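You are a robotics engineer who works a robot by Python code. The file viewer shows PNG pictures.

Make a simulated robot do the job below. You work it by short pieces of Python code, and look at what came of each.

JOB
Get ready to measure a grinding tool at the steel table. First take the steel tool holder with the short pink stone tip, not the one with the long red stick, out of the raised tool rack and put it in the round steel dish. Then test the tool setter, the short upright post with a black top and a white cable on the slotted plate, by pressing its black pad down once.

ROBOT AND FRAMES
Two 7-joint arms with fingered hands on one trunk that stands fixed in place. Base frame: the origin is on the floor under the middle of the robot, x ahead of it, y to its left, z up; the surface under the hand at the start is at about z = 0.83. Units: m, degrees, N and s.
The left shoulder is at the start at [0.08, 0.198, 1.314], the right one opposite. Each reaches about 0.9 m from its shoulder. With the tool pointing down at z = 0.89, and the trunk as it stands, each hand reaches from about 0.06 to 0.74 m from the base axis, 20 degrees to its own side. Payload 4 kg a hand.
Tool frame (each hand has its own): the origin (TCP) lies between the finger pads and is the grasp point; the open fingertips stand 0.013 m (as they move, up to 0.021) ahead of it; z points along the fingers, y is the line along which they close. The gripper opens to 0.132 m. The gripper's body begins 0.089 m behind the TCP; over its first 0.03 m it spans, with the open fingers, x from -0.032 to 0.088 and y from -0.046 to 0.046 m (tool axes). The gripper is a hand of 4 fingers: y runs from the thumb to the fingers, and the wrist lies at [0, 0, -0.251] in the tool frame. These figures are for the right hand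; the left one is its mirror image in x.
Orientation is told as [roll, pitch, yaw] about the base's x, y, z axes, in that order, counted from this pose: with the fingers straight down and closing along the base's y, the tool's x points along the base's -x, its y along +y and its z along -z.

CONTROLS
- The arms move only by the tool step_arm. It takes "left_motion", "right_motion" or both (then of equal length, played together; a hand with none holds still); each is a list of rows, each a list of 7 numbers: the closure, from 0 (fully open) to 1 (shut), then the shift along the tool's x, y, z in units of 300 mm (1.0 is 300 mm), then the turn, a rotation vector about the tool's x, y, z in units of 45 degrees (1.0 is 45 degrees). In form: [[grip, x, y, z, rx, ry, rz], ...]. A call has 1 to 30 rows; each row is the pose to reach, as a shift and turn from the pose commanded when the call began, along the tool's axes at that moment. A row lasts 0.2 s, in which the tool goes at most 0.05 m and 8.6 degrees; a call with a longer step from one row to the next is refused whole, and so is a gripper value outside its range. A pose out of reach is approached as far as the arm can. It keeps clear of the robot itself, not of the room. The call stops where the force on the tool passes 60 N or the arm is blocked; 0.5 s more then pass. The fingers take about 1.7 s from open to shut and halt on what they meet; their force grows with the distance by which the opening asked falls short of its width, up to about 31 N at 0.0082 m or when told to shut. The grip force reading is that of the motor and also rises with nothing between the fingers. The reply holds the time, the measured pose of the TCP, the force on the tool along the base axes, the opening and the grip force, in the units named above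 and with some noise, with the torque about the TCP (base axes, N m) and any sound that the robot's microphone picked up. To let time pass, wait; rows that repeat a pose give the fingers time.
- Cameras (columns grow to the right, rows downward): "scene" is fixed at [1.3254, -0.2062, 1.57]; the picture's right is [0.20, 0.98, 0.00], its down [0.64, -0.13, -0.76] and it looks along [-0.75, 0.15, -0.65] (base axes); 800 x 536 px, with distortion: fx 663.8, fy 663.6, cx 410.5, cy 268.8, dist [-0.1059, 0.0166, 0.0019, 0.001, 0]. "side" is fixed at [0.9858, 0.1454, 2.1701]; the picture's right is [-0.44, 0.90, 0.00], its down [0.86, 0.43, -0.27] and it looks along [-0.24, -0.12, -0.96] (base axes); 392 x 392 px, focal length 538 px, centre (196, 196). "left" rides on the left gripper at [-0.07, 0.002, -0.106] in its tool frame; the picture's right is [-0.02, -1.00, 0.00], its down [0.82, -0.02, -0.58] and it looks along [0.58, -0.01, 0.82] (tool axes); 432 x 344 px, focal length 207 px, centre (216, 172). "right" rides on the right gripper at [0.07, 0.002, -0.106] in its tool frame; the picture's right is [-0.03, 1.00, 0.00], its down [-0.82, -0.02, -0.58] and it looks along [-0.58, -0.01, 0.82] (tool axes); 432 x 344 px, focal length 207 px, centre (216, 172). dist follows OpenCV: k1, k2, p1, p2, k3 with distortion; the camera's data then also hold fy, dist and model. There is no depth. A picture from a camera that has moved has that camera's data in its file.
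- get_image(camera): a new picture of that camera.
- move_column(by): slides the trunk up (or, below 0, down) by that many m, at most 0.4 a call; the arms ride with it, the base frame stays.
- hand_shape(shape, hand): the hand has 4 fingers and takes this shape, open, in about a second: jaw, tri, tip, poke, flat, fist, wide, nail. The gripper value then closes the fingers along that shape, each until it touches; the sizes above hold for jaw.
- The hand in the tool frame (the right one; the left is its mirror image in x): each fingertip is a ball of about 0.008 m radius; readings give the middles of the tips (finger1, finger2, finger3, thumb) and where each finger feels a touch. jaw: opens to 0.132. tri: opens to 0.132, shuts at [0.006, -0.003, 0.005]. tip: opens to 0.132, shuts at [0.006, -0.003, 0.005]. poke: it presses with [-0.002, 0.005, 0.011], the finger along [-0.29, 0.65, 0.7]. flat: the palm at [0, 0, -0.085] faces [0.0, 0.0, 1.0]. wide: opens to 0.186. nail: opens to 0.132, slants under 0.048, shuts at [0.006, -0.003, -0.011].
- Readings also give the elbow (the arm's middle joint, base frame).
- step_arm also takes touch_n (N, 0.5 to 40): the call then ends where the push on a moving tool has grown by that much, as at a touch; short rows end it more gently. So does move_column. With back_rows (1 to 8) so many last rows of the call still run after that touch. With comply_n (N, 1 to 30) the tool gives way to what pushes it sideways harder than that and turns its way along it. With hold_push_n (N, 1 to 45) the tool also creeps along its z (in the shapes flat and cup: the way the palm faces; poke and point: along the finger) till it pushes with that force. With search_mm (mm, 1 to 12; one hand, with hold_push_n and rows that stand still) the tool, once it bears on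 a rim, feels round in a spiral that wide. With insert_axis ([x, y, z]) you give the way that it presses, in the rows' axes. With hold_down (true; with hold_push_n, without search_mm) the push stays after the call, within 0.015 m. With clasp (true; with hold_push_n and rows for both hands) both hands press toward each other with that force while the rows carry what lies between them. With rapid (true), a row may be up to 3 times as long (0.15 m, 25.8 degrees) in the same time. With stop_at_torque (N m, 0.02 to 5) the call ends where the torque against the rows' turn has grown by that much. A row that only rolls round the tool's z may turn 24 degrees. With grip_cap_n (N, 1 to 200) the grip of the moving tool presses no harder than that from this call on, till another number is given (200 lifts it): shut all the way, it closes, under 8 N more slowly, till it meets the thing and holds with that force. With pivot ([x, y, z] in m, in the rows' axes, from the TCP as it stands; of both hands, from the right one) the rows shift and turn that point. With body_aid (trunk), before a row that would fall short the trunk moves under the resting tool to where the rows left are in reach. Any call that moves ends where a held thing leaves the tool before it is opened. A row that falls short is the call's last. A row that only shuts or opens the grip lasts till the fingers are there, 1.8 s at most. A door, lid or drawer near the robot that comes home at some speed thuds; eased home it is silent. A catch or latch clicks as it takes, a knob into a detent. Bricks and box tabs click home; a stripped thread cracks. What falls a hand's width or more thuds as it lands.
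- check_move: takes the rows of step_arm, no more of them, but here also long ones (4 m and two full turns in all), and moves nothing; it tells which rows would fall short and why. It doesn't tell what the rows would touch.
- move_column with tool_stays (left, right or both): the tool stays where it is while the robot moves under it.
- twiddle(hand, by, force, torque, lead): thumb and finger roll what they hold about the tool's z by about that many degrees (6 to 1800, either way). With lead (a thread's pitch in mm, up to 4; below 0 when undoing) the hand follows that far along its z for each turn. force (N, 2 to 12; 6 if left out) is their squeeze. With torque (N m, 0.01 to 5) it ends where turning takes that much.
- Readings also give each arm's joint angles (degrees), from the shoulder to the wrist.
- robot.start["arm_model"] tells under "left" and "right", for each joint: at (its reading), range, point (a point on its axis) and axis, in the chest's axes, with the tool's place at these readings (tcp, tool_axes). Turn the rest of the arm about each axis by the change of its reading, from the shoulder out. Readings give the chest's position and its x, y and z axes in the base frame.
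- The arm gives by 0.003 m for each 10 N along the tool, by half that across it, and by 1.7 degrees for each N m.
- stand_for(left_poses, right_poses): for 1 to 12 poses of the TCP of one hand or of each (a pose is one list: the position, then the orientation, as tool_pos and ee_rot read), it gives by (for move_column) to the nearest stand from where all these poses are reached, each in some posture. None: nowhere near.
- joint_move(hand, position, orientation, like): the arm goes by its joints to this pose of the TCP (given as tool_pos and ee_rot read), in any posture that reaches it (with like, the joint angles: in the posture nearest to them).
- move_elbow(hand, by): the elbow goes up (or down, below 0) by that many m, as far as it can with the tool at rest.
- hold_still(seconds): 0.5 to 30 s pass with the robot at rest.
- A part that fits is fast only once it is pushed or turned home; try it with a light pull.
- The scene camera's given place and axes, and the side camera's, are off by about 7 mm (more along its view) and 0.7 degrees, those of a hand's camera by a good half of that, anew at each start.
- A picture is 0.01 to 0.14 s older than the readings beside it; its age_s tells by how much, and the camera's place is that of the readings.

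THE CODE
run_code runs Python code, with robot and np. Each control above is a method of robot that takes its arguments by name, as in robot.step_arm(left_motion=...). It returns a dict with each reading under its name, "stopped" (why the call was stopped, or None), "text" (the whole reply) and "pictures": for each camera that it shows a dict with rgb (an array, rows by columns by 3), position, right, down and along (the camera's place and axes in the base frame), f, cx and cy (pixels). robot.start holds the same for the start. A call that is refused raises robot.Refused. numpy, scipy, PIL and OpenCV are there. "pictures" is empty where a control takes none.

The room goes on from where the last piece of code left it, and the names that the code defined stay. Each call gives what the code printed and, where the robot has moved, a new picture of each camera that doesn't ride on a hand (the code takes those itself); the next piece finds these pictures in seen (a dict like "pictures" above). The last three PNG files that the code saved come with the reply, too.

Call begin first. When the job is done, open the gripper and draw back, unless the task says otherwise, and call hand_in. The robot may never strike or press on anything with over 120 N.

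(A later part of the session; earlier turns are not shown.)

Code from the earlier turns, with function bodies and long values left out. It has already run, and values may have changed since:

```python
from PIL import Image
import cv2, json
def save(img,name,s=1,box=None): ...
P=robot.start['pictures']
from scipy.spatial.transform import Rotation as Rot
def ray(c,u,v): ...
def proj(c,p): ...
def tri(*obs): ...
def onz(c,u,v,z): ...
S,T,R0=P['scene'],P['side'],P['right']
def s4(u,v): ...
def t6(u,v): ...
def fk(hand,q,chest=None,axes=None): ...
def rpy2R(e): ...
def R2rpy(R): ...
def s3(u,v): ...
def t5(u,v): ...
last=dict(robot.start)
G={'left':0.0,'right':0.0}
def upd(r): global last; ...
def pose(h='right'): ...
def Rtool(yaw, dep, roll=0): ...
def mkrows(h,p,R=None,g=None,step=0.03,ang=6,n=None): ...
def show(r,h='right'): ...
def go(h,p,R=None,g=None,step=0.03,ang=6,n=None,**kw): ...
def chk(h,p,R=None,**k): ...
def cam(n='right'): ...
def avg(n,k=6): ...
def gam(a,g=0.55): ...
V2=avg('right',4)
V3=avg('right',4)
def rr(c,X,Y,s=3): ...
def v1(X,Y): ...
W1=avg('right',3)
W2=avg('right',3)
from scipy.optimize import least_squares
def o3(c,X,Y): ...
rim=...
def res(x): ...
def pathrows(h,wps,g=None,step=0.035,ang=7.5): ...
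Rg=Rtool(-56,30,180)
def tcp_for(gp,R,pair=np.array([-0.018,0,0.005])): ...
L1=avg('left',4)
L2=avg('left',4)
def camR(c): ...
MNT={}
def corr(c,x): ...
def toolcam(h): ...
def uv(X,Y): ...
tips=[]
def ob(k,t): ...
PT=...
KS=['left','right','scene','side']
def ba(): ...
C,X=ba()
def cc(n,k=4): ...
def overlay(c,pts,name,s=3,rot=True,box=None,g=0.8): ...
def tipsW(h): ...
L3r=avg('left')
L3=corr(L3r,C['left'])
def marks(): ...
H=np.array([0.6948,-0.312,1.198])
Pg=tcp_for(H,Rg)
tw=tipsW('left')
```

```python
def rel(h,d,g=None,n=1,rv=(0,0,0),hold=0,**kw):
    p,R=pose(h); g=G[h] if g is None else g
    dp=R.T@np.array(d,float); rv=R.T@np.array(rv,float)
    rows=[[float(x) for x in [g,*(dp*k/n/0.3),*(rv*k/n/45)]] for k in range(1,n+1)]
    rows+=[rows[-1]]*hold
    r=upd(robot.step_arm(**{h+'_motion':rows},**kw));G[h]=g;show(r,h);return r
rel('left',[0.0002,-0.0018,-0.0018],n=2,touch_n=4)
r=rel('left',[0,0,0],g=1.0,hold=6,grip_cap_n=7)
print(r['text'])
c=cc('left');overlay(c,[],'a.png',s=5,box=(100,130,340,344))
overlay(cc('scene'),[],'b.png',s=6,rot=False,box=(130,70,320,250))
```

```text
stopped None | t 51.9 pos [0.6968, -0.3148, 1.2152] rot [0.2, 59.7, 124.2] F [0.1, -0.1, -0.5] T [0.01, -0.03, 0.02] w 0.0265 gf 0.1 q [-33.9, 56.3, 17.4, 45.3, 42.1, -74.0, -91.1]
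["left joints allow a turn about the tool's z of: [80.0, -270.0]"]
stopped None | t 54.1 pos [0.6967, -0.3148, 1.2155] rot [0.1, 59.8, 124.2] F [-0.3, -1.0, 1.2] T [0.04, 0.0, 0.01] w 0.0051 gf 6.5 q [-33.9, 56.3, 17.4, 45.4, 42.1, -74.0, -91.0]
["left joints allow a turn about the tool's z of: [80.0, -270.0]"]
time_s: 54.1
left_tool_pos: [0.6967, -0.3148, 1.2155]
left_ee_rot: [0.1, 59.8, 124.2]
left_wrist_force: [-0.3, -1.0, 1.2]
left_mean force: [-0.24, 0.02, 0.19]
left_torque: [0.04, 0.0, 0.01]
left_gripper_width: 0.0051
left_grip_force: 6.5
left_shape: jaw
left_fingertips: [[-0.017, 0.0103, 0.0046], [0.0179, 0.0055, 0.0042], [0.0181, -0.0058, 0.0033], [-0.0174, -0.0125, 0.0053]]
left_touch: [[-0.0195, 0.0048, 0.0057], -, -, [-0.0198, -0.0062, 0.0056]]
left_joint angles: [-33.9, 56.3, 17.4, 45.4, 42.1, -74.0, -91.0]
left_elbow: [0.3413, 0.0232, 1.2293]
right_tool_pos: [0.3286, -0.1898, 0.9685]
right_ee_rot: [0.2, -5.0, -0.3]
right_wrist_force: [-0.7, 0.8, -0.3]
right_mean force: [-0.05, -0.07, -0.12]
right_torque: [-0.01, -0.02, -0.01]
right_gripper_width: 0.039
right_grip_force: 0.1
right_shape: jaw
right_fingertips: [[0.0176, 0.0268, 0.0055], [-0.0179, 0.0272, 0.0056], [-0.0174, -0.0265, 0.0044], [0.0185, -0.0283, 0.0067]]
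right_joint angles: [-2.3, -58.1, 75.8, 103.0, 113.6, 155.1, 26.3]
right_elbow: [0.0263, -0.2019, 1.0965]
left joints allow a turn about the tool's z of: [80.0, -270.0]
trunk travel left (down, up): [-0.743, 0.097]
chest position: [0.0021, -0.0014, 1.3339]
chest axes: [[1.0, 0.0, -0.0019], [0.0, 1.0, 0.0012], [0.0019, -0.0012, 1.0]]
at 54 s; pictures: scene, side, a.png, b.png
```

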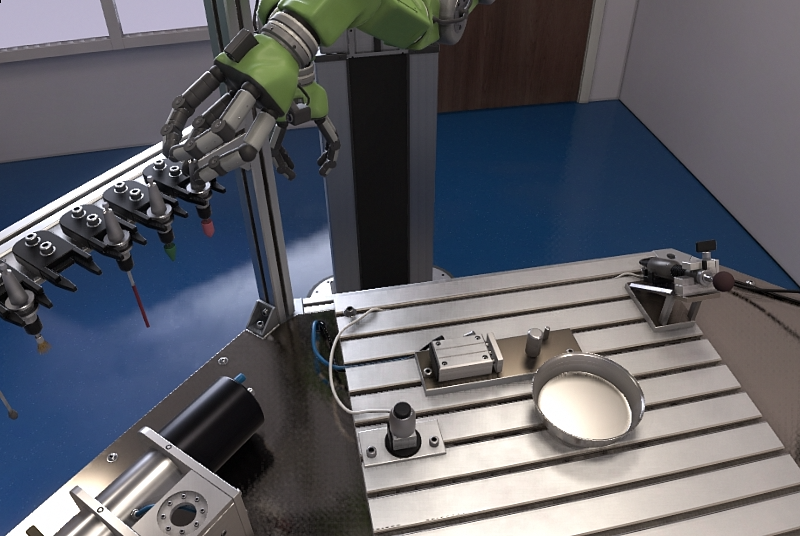

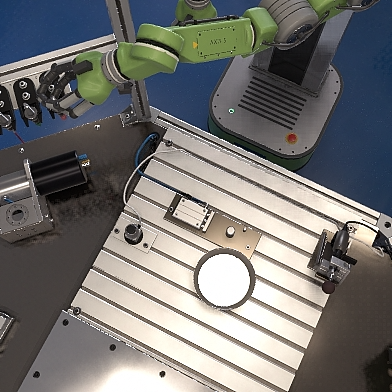

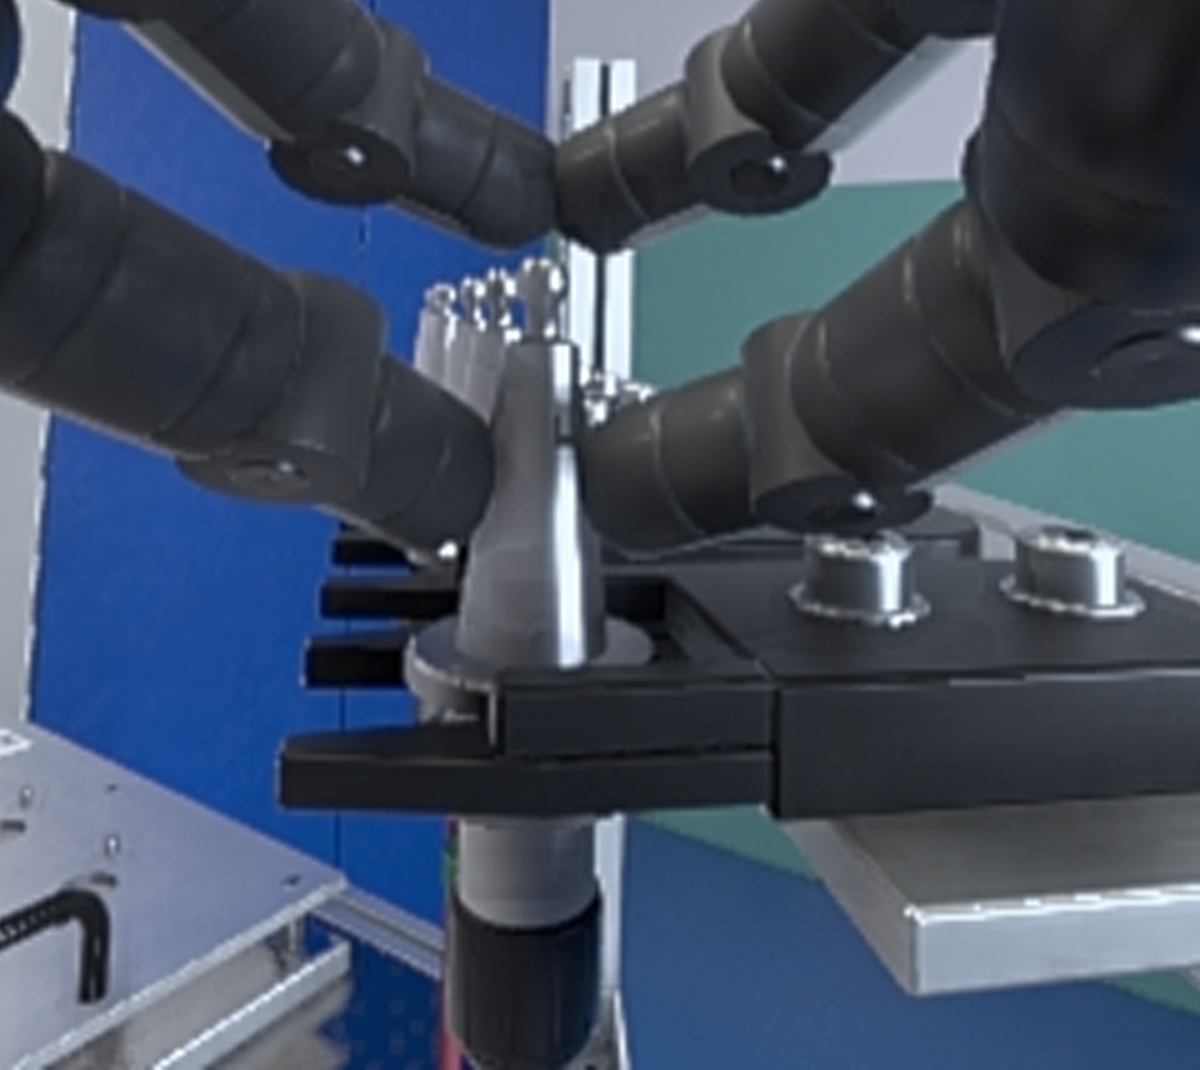

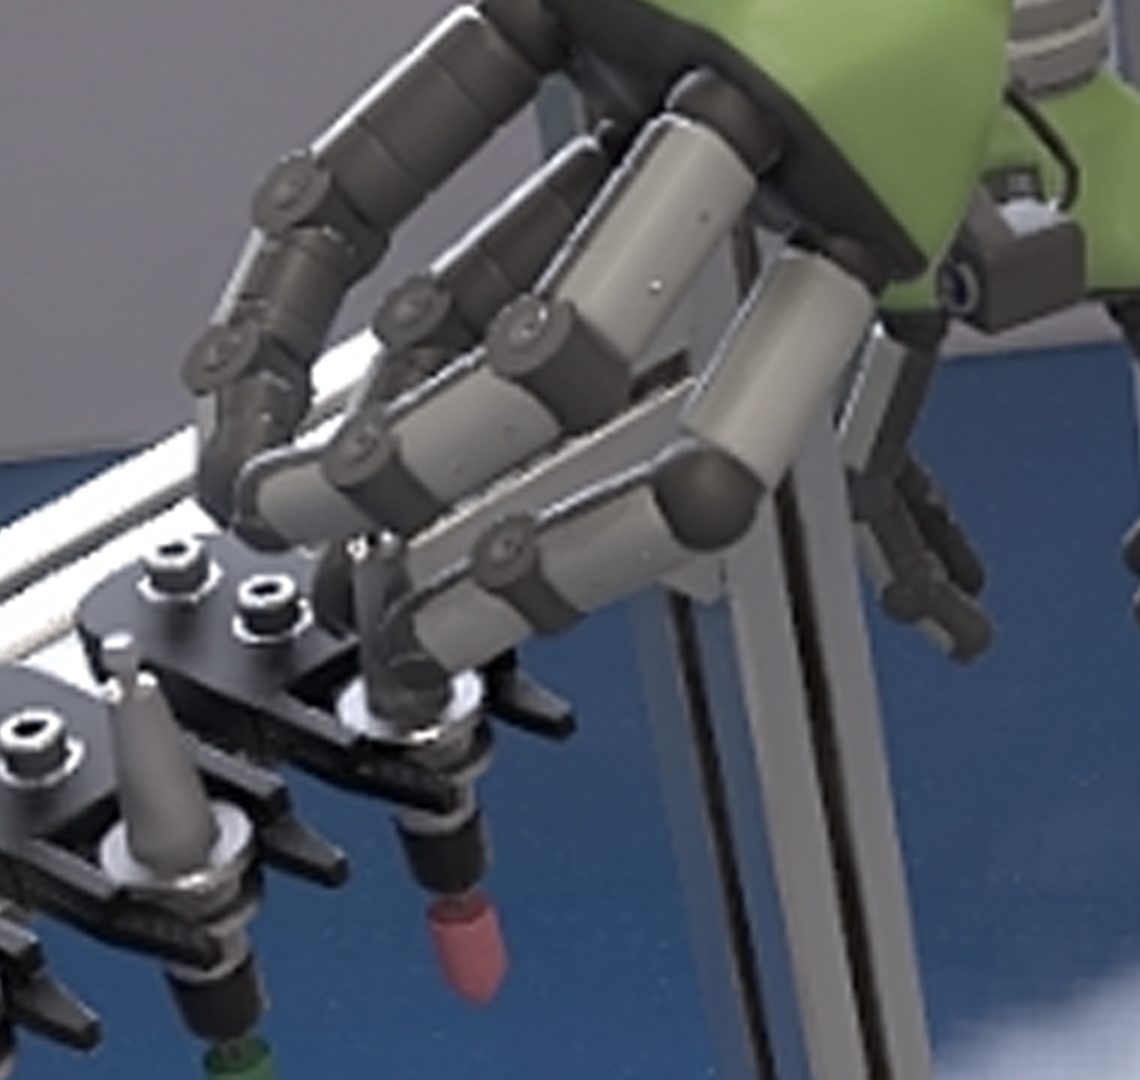

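```python
def brief(r,h='left'): print('  tips',r[h+'_fingertips'],'touch',r.get(h+'_touch'),'meanF',r.get(h+'_mean force'))
r=rel('left',[0,0,0],g=1.0,hold=5,grip_cap_n=18);brief(r)
fd=np.array([np.cos(np.radians(45)),np.sin(np.radians(45)),0])
r=rel('left',fd*0.012+[0,0,0.0003],n=6,hold=3,touch_n=6);brief(r)
c=cc('left');overlay(c,[],'a.png',s=5,box=(100,130,340,344))
overlay(cc('scene'),[],'b.png',s=6,rot=False,box=(130,70,320,250))
```

```text
stopped None | t 55.4 pos [0.6968, -0.3148, 1.2155] rot [0.1, 59.8, 124.2] F [0.1, -0.8, 0.0] T [0.01, 0.0, -0.01] w 0.0051 gf 18.1 q [-33.9, 56.3, 17.4, 45.4, 42.1, -74.0, -91.1]
["left joints allow a turn about the tool's z of: [80.0, -270.0]"]
  tips [[-0.0183, 0.0101, 0.005], [0.0182, 0.0048, 0.0039], [0.0175, -0.0051, 0.004], [-0.0184, -0.011, 0.0048]] touch [[-0.0191, 0.0056, 0.0044], None, None, [-0.0185, -0.0062, 0.0066]] meanF [0.17, 0.0, 0.15]
stopped None | t 57.4 pos [0.7077, -0.3076, 1.217] rot [0.2, 59.8, 124.2] F [-1.0, 0.4, 0.2] T [0.03, 0.03, -0.04] w 0.0052 gf 17.6 q [-32.8, 57.1, 16.8, 44.5, 43.2, -73.8, -92.4]
["left joints allow a turn about the tool's z of: [80.0, -270.0]"]
  tips [[-0.0183, 0.0101, 0.005], [0.0182, 0.0048, 0.0039], [0.0175, -0.0051, 0.004], [-0.0184, -0.011, 0.0048]] touch [[-0.0188, 0.0054, 0.0047], None, None, [-0.0186, -0.0056, 0.006]] meanF [-0.14, -0.4, 0.36]
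at 57 s; pictures: scene, side, a.png, b.png
```

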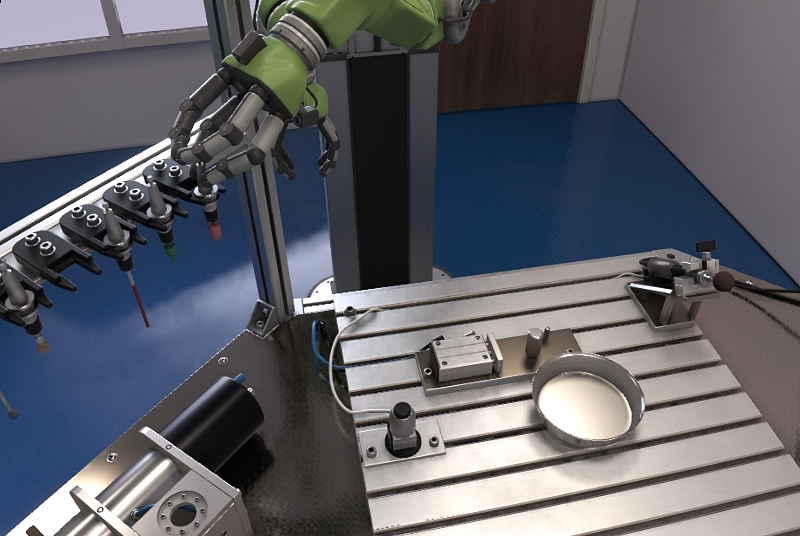

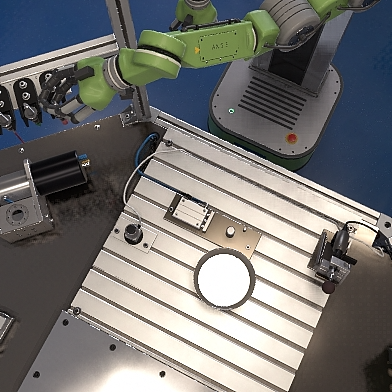

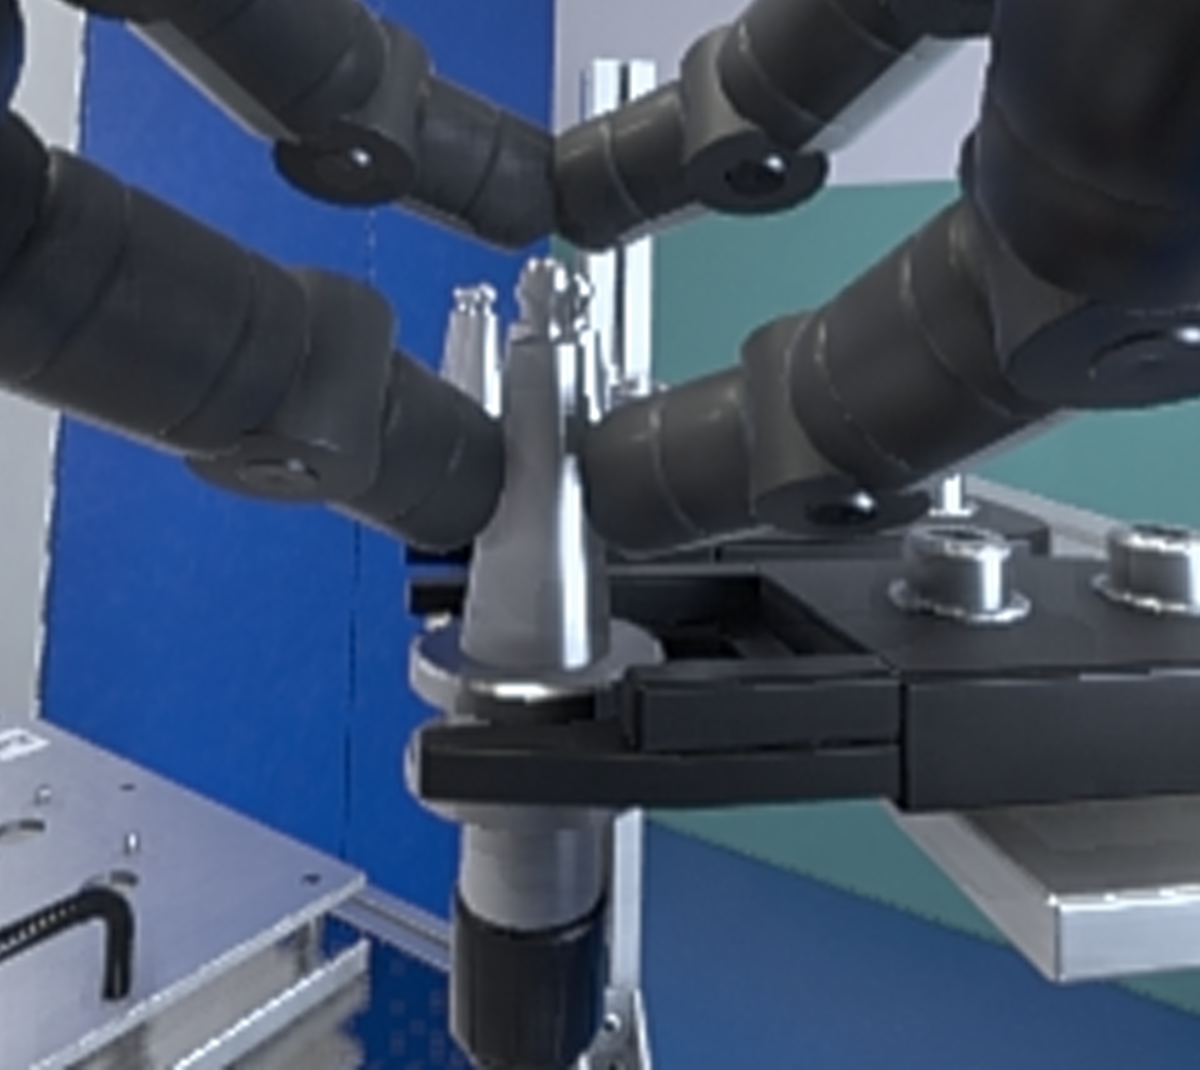

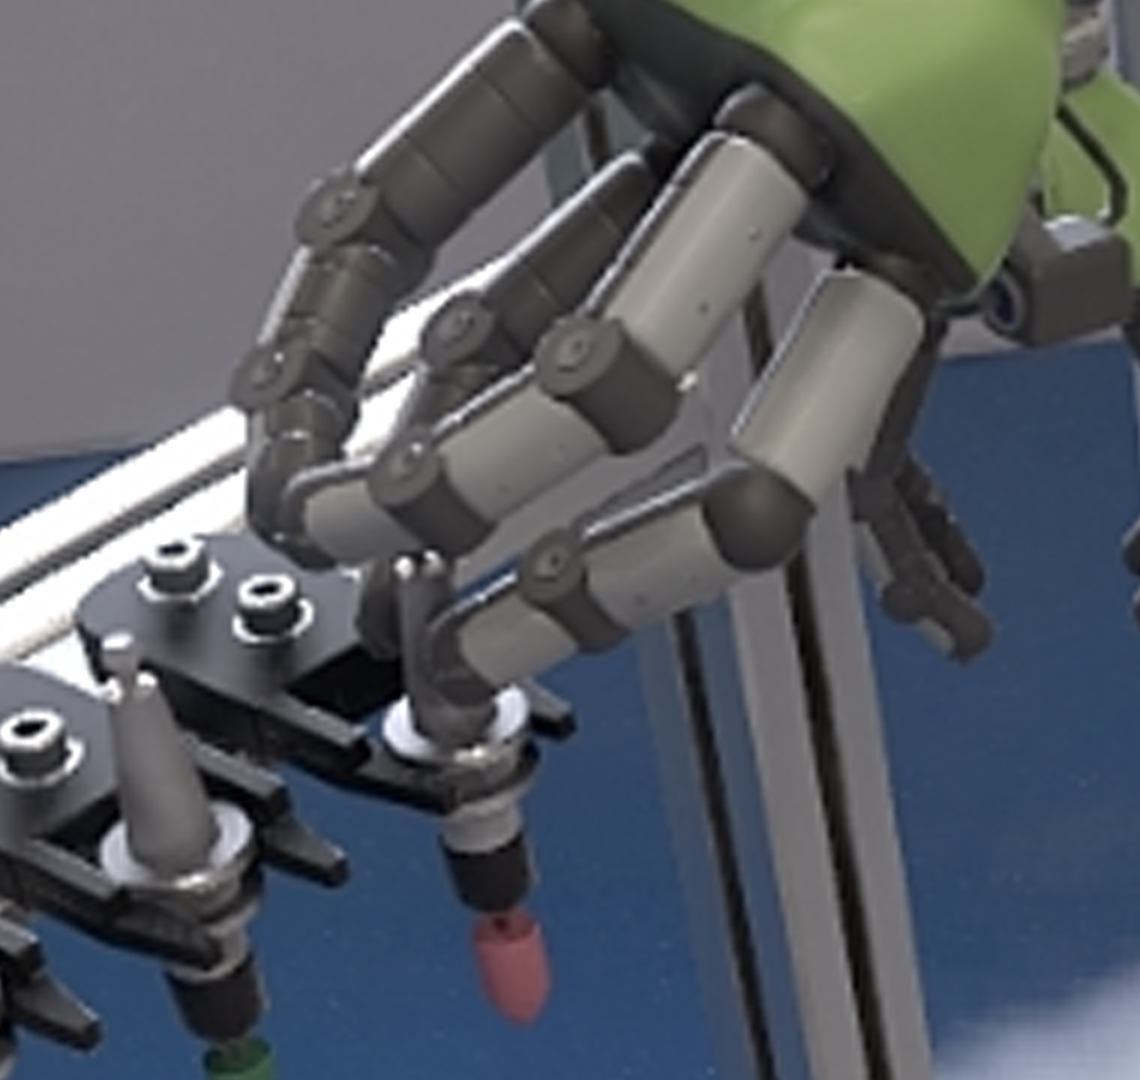

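```python
c0=c
r=rel('left',[0,0,0.001]+fd*0.003,n=3,hold=8,touch_n=4);brief(r)
r=upd(robot.hold_still(seconds=2));brief(r)
c=cc('left');overlay(c,[],'a.png',s=5,box=(100,130,340,344))
```

```text
stopped None | t 59.8 pos [0.7097, -0.3071, 1.2159] rot [0.2, 59.8, 124.2] F [-0.5, 0.1, 0.1] T [0.04, -0.01, -0.01] w 0.0052 gf 17.5 q [-32.5, 57.6, 16.6, 44.1, 43.4, -73.7, -92.8]
["left joints allow a turn about the tool's z of: [80.0, -270.0]"]
  tips [[-0.0183, 0.0101, 0.005], [0.0182, 0.0048, 0.0039], [0.0175, -0.0051, 0.004], [-0.0184, -0.011, 0.0048]] touch [[-0.0196, 0.0059, 0.0047], None, None, [-0.0193, -0.0065, 0.0059]] meanF [-0.02, 0.12, -0.74]
  tips [[-0.0183, 0.0101, 0.005], [0.0182, 0.0048, 0.0039], [0.0175, -0.0051, 0.004], [-0.0184, -0.011, 0.0048]] touch [[-0.0188, 0.0062, 0.0052], None, None, [-0.0193, -0.0062, 0.0061]] meanF [-0.08, -0.11, -0.63]
at 62 s; pictures: scene, side, a.png
```

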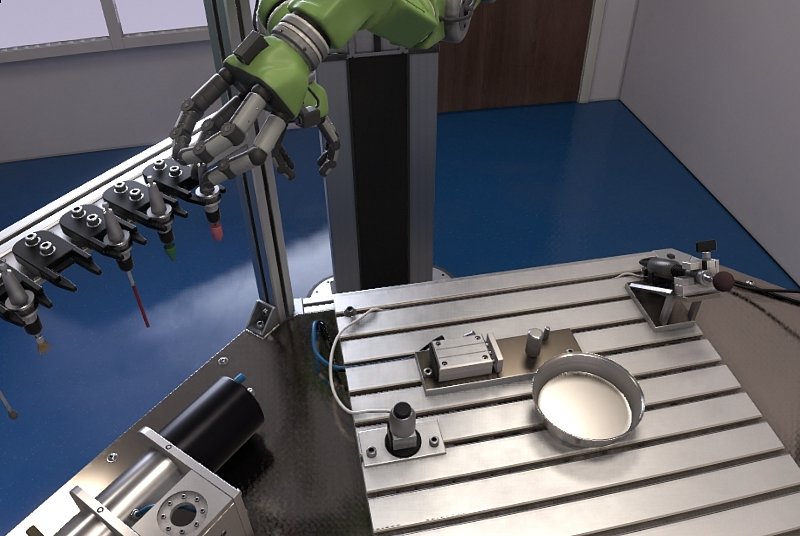

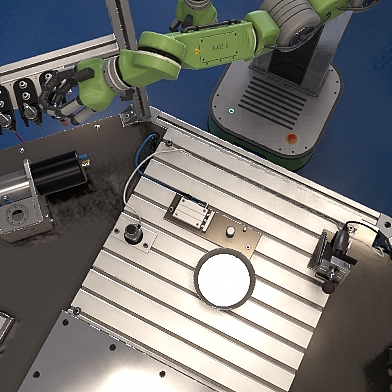

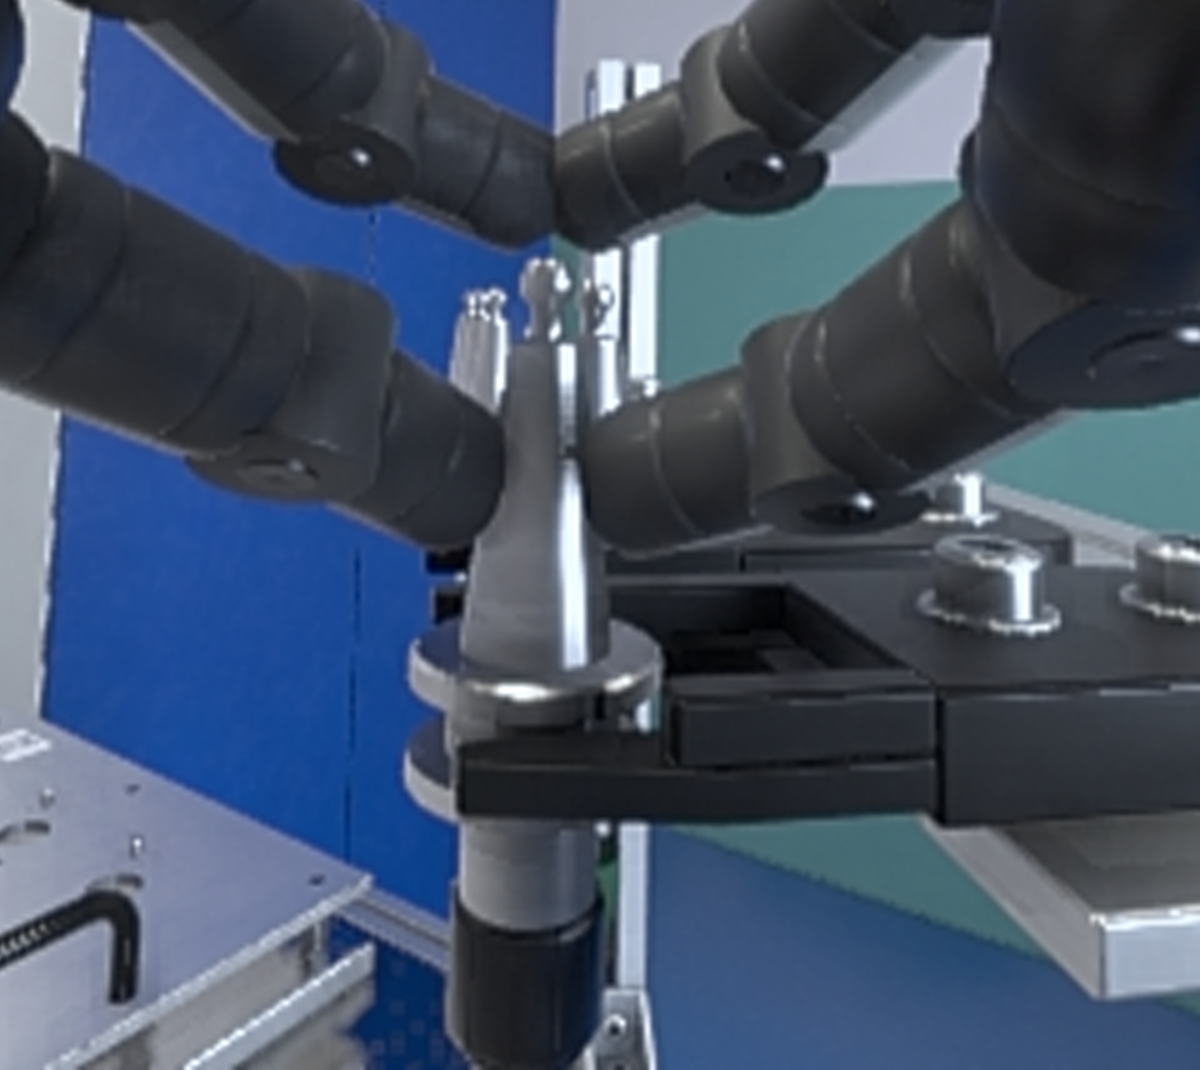

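```python
r=rel('left',fd*0.032,n=10,hold=2,touch_n=5);brief(r)
if not r['stopped']:
    r=rel('left',[0.0,0.03,0.0],n=5,hold=2,touch_n=5);brief(r)
c=cc('left');overlay(c,[],'a.png',s=3)
```

```text
stopped None | t 64.4 pos [0.7315, -0.2831, 1.2159] rot [0.2, 59.8, 124.2] F [0.2, -0.6, 0.6] T [0.03, 0.0, 0.01] w 0.0052 gf 18.4 q [-29.6, 60.4, 14.6, 41.4, 46.1, -72.7, -96.6]
["left joints allow a turn about the tool's z of: [70.0, -280.0]"]
  tips [[-0.0183, 0.0101, 0.005], [0.0182, 0.0048, 0.0039], [0.0175, -0.0051, 0.004], [-0.0184, -0.011, 0.0048]] touch [[-0.0196, 0.0063, 0.0048], None, None, [-0.0185, -0.0064, 0.0056]] meanF [0.39, -0.09, -0.18]
stopped None | t 66.3 pos [0.7311, -0.2537, 1.2157] rot [0.2, 59.8, 124.2] F [-1.1, 0.2, -0.6] T [-0.04, -0.01, 0.01] w 0.0052 gf 17.1 q [-27.1, 55.2, 18.5, 45.9, 49.2, -77.7, -95.4]
["left joints allow a turn about the tool's z of: [70.0, -280.0]"]
  tips [[-0.0183, 0.0101, 0.005], [0.0182, 0.0048, 0.0039], [0.0175, -0.0051, 0.004], [-0.0184, -0.011, 0.0048]] touch [[-0.0187, 0.006, 0.0049], None, None, [-0.0187, -0.006, 0.0057]] meanF [-0.16, -0.05, -0.17]
at 66 s; pictures: scene, side, a.png
```

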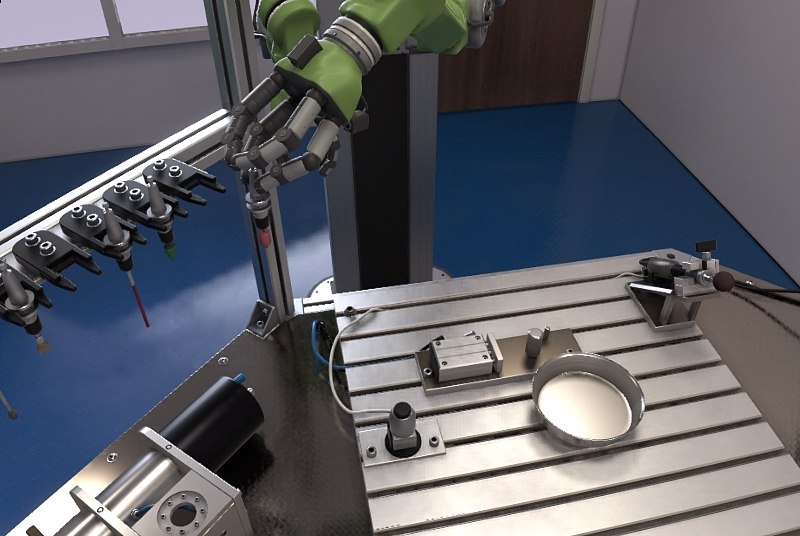

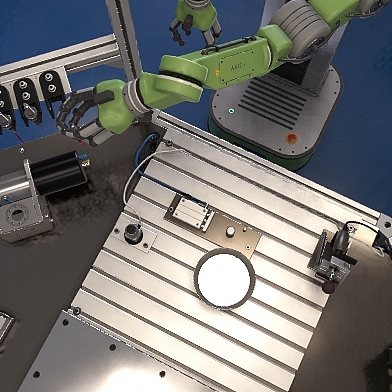

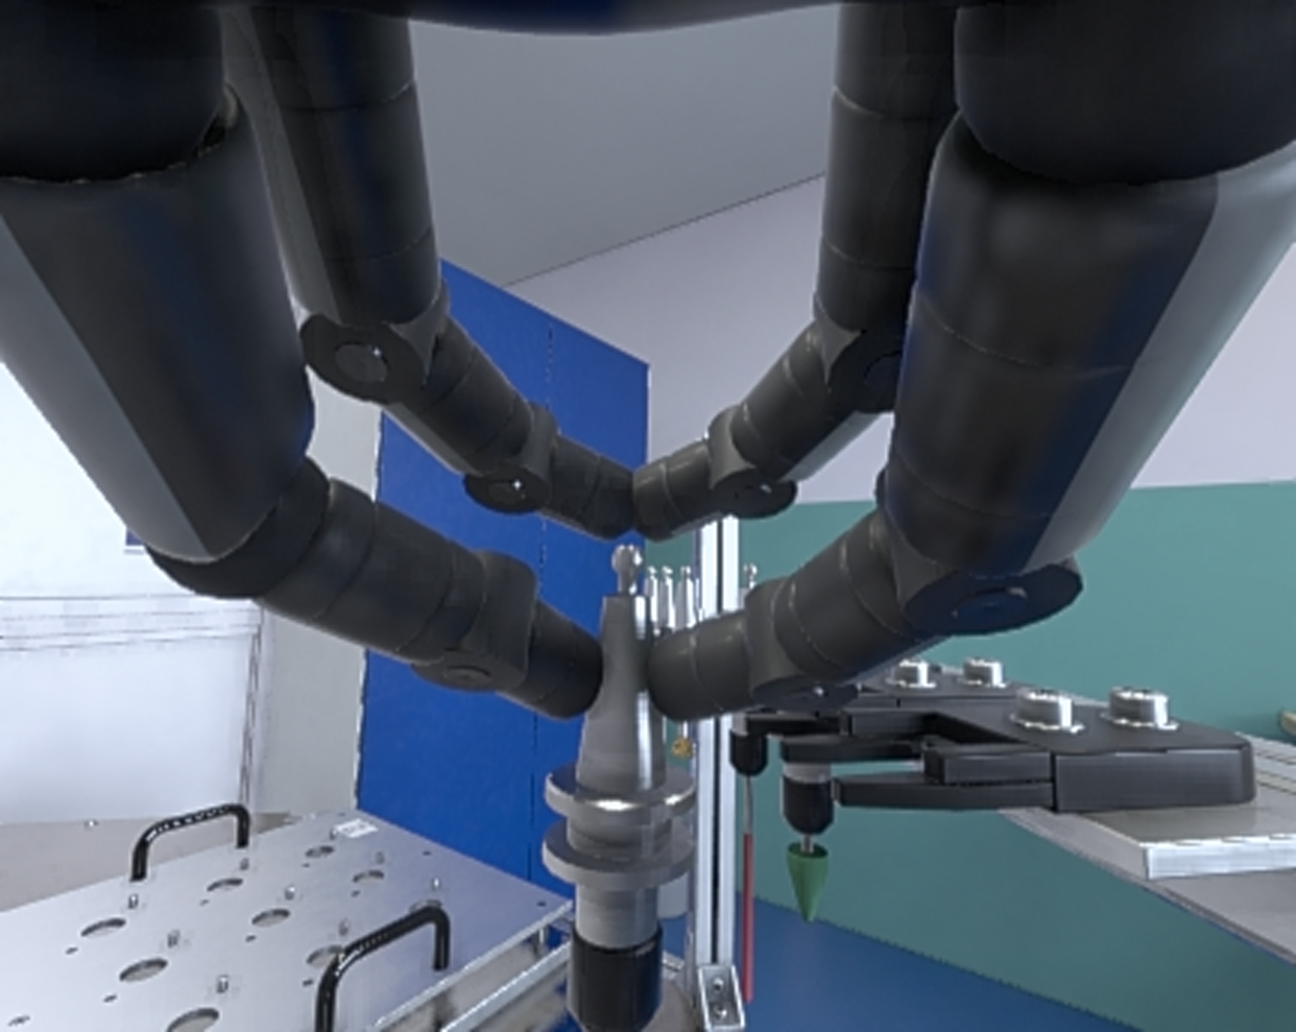

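```python
def s4b(u,v): return (corr(S,C['scene']),330+u/4,300+v/4)
def t5b(u,v): return (corr(T,C['side']),100+u/5,180+v/5)
rim2=[(corr(c,C['right']),u,v) for c,u,v in rim]+[s4b(*p) for p in [(808,350),(860,250),(970,210),(1100,235),(1220,320),(1260,420),(1200,522),(1080,562),(930,527),(835,440)]]+[t5b(*p) for p in [(470,495),(622,338),(776,490),(622,648)]]
def fitc(pts,x0):
    s=least_squares(lambda x:[np.linalg.norm(onz(c,u,v,x[2])[:2]-x[:2])-x[3] for c,u,v in pts],x0);print(s.x,np.abs(s.fun).max());return s.x
RIM=fitc(rim2,[0.82,0.14,0.87,0.075])
W1c,W2c=corr(W1,C['right']),corr(W2,C['right'])
bot=[s4b(*p) for p in [(833,400),(880,315),(980,287),(1090,312),(1180,385),(1207,470)]]+[o3(W2c,*p) for p in [(616,350),(660,405),(730,422),(805,385),(841,315)]]+[o3(W1c,*p) for p in [(886,390),(930,430),(1110,350),(1135,290)]]+[t5b(*p) for p in [(488,497),(620,365),(752,497)]]
BOT=fitc(bot,[0.82,0.14,0.83,0.063])
GP=np.array([-0.019,0,0.0053])
Rc=Rtool(-5,45,180); pc_=np.array([0.80,0.136,1.22])-Rc@GP
rows=pathrows('left',[(pc_,Rc)],step=0.02,ang=4);print(len(rows),robot.check_move(left_motion=rows)['text'])
r=upd(robot.step_arm(left_motion=rows));show(r,'left');brief(r)
overlay(cc('left'),[],'a.png',s=2)
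```

```text
[0.8177 0.1338 0.8703 0.0746] 0.0029151524821646735
[0.8168 0.1337 0.8392 0.064 ] 0.0026974389205879426
20 every row is in reach
left fingertips at the last pose, as now bent (base frame): [[0.8, 0.126, 1.222], [0.825, 0.129, 1.248], [0.826, 0.139, 1.248], [0.802, 0.147, 1.222]]
stopped None | t 71.6 pos [0.81, 0.1359, 1.238] rot [0.1, 45.2, 174.9] F [0.3, 0.6, -0.3] T [0.01, -0.01, 0.0] w 0.0052 gf 18.2 q [-4.8, 49.9, 33.6, 48.6, 33.2, -104.9, -57.2]
["left joints allow a turn about the tool's z of: [110.0, -230.0]"]
  tips [[-0.0183, 0.0101, 0.005], [0.0182, 0.0048, 0.0039], [0.0175, -0.0051, 0.004], [-0.0184, -0.011, 0.0048]] touch [[-0.0188, 0.006, 0.0058], None, None, [-0.0192, -0.0057, 0.0059]] meanF None
at 72 s; pictures: scene, side, a.png
```

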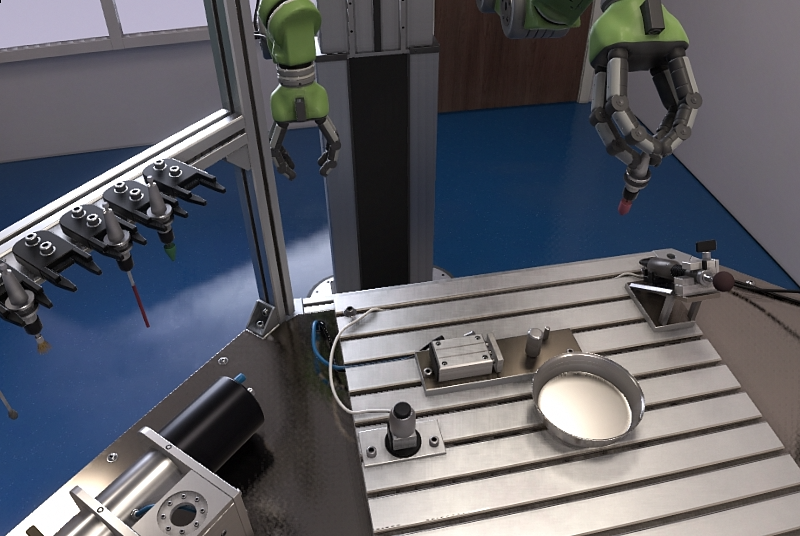

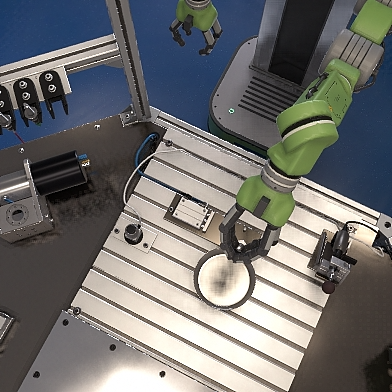

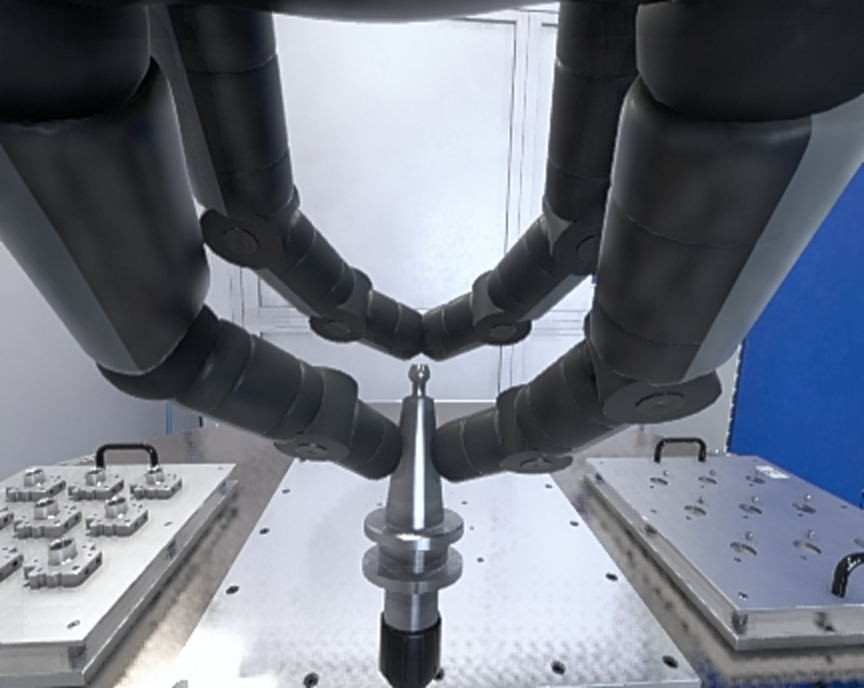

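```python
r=upd(robot.move_column(by=-0.13));show(r,'left');show(r,'right');print(r['chest position'],r['left_elbow'],r['right_elbow'])
save(cam('right'),'a.png',2)
```

```text
stopped None | t 73.6 pos [0.8087, 0.1378, 1.1078] rot [0.1, 45.3, 174.9] F [0.2, 0.3, -0.5] T [0.0, -0.03, -0.05] w 0.0052 gf 18.6 q [-4.8, 50.5, 30.1, 52.1, 33.6, -105.6, -56.8]
stopped None | t 73.6 pos [0.3289, -0.189, 0.8392] rot [0.1, -5.0, -0.3] F [-0.7, -1.1, 0.9] T [0.05, 0.0, 0.04] w 0.039 gf 0.0 q [-2.4, -57.4, 74.6, 103.5, 113.5, 155.3, 26.3]
[0.003, 0.0003, 1.2063] [0.3806, 0.1725, 1.1075] [0.0243, -0.1988, 0.963]
at 74 s; pictures: scene, side, a.png
```

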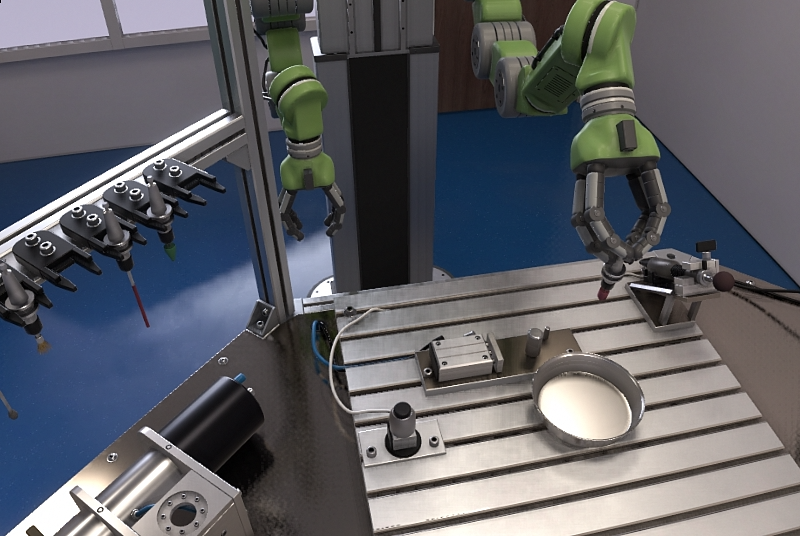

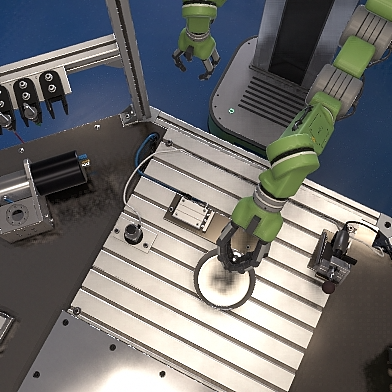

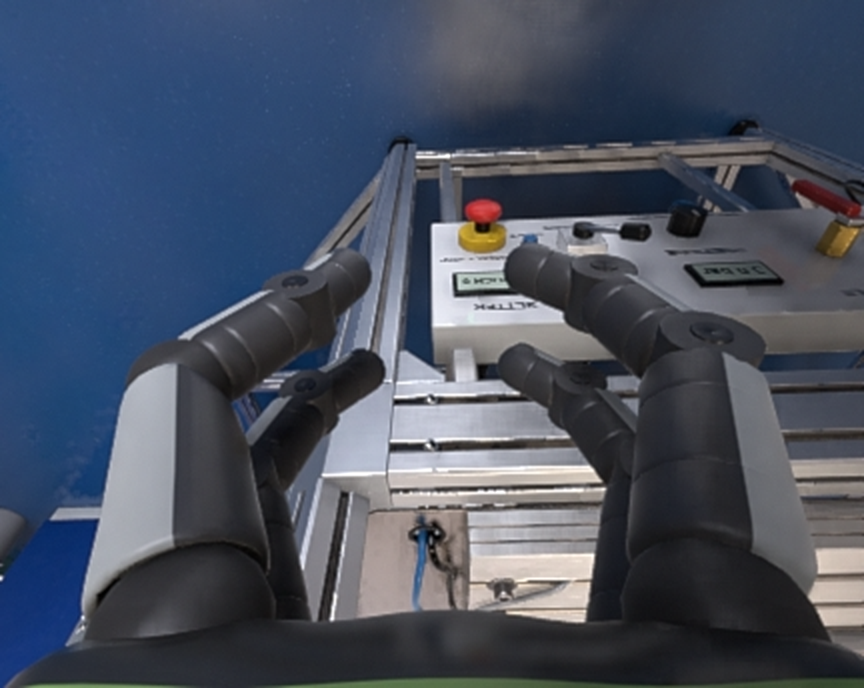

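```python
Q1=corr(cam('right'),C['right'])
chk('right',(0.29,-0.19,0.84),Rtool(0,80))
go('right',(0.295,-0.19,0.84),Rtool(0,82))
r=upd(robot.move_column(by=-0.06));
Q2=corr(cam('right'),C['right'])
def red(c):
    a=c['rgb'].astype(float);m=(a[...,0]>170)&(a[...,1]<90)&(a[...,2]<100);m[:,330:]=False
    v,u=np.nonzero(m);return (c,u.mean()+.5,v.mean()+.5)
print('estop',tri(red(Q1),red(Q2)))
save(Q2,'a.png',2);show(r,'left');show(r,'right')
```

```text
every row is in reach
right fingertips at the last pose, as now bent (base frame): [[0.273, -0.162, 0.832], [0.308, -0.162, 0.838], [0.308, -0.216, 0.838], [0.273, -0.217, 0.831]]
stopped None | t 75.2 pos [0.2946, -0.1867, 0.8414] rot [-0.1, -8.2, 0.1] F [-0.8, -0.1, 0.8] T [0.01, 0.0, 0.0] w 0.039 gf 0.1 q [-3.6, -61.0, 64.2, 118.8, 116.9, 150.7, 30.8]
["right joints allow a turn about the tool's z of: [150.0, -200.0]"]
estop (array([ 0.4184, -0.141 ,  0.5254]), array([0.0003, 0.0003]))
stopped None | t 76.6 pos [0.8093, 0.1363, 1.0478] rot [0.1, 45.3, 174.9] F [0.7, 0.2, -1.5] T [0.02, -0.02, -0.02] w 0.0052 gf 17.5 q [-4.8, 50.6, 29.8, 52.2, 33.5, -105.5, -56.9]
stopped None | t 76.6 pos [0.2938, -0.1866, 0.7803] rot [-0.1, -8.2, 0.1] F [1.1, 0.2, -0.7] T [0.01, -0.04, 0.02] w 0.039 gf 0.1 q [-3.7, -60.8, 64.0, 119.0, 116.7, 150.9, 30.7]
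at 77 s; pictures: scene, side, a.png
```

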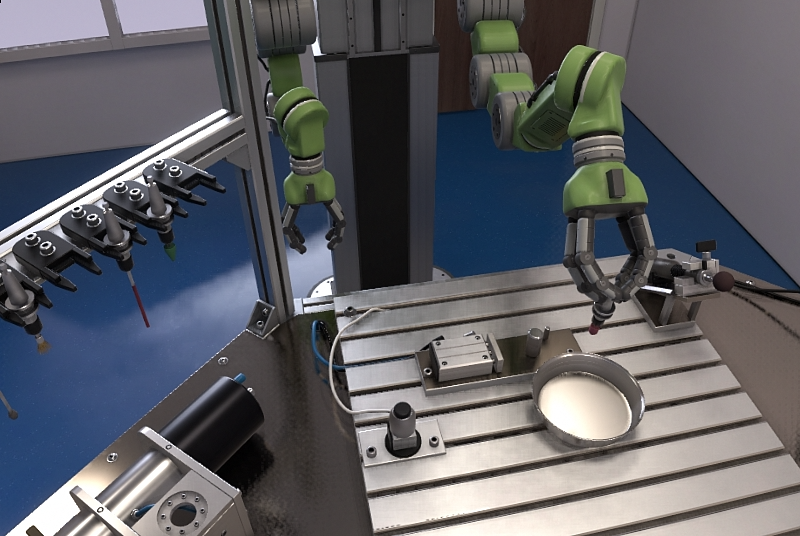

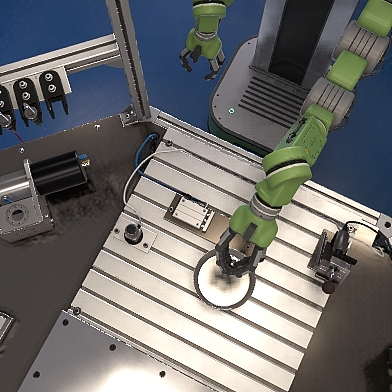

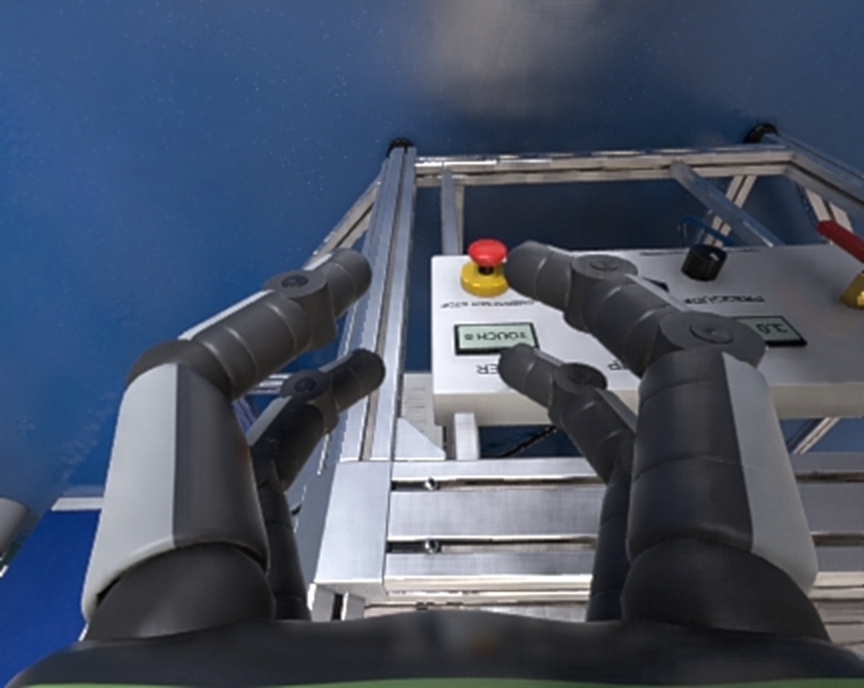

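```python
Q2a=avg('right',4); save(np.rot90(Q2a['rgb'],2),'b.png',6,(60,140,240,240))
r=upd(robot.move_column(by=-0.05));show(r,'left');print(r['chest position'],r['left_elbow'])
DC=np.array([0.8175,0.134,0.835]); u=np.array([np.cos(np.radians(-5)),np.sin(np.radians(-5)),0])
def gp(a,h,dip): 
    R=Rtool(-5,dip,180); return DC+a*u+[0,0,h]-R@GP,R
for w in [(0.0,0.10,60),(0.0,0.10,63),(0.0,0.07,62),(0.025,0.02,52),(0.025,0.02,55),(0.025,0.02,57)]:
    p,R=gp(*w);print(w,p,np.linalg.norm(p-0.251*R[:,2]-[0.079,0.198,r['chest position'][2]]),robot.check_move(left_motion=pathrows('left',[(p,R)]))['text'].split('\n')[0])
overlay(cc('left'),[],'a.png',s=2)
```

```text
stopped None | t 77.9 pos [0.8091, 0.1354, 0.9988] rot [0.1, 45.2, 174.9] F [0.4, 1.1, 0.0] T [0.01, 0.02, -0.02] w 0.0052 gf 17.7 q [-4.8, 50.6, 29.5, 52.3, 33.5, -105.3, -57.0]
[0.0021, 0.0005, 1.0973] [0.3812, 0.1715, 0.9956]
(0.0, 0.1, 60) [0.8313 0.1328 0.9491] 0.6333600822273219 every row is in reach
(0.0, 0.1, 63) [0.832  0.1327 0.9483] 0.6461706651006697 every row is in reach
(0.0, 0.07, 62) [0.8317 0.1328 0.9186] 0.6391611244331311 every row is in reach
(0.025, 0.02, 52) [0.8541 0.1308 0.8709] 0.6241034884158385 every row is in reach
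(0.025, 0.02, 55) [0.8549 0.1307 0.8702] 0.6351866879308906 every row is in reach
(0.025, 0.02, 57) [0.8554 0.1307 0.8698] 0.6428366357903056 every row is in reach
at 78 s; pictures: scene, side, b.png, a.png
```

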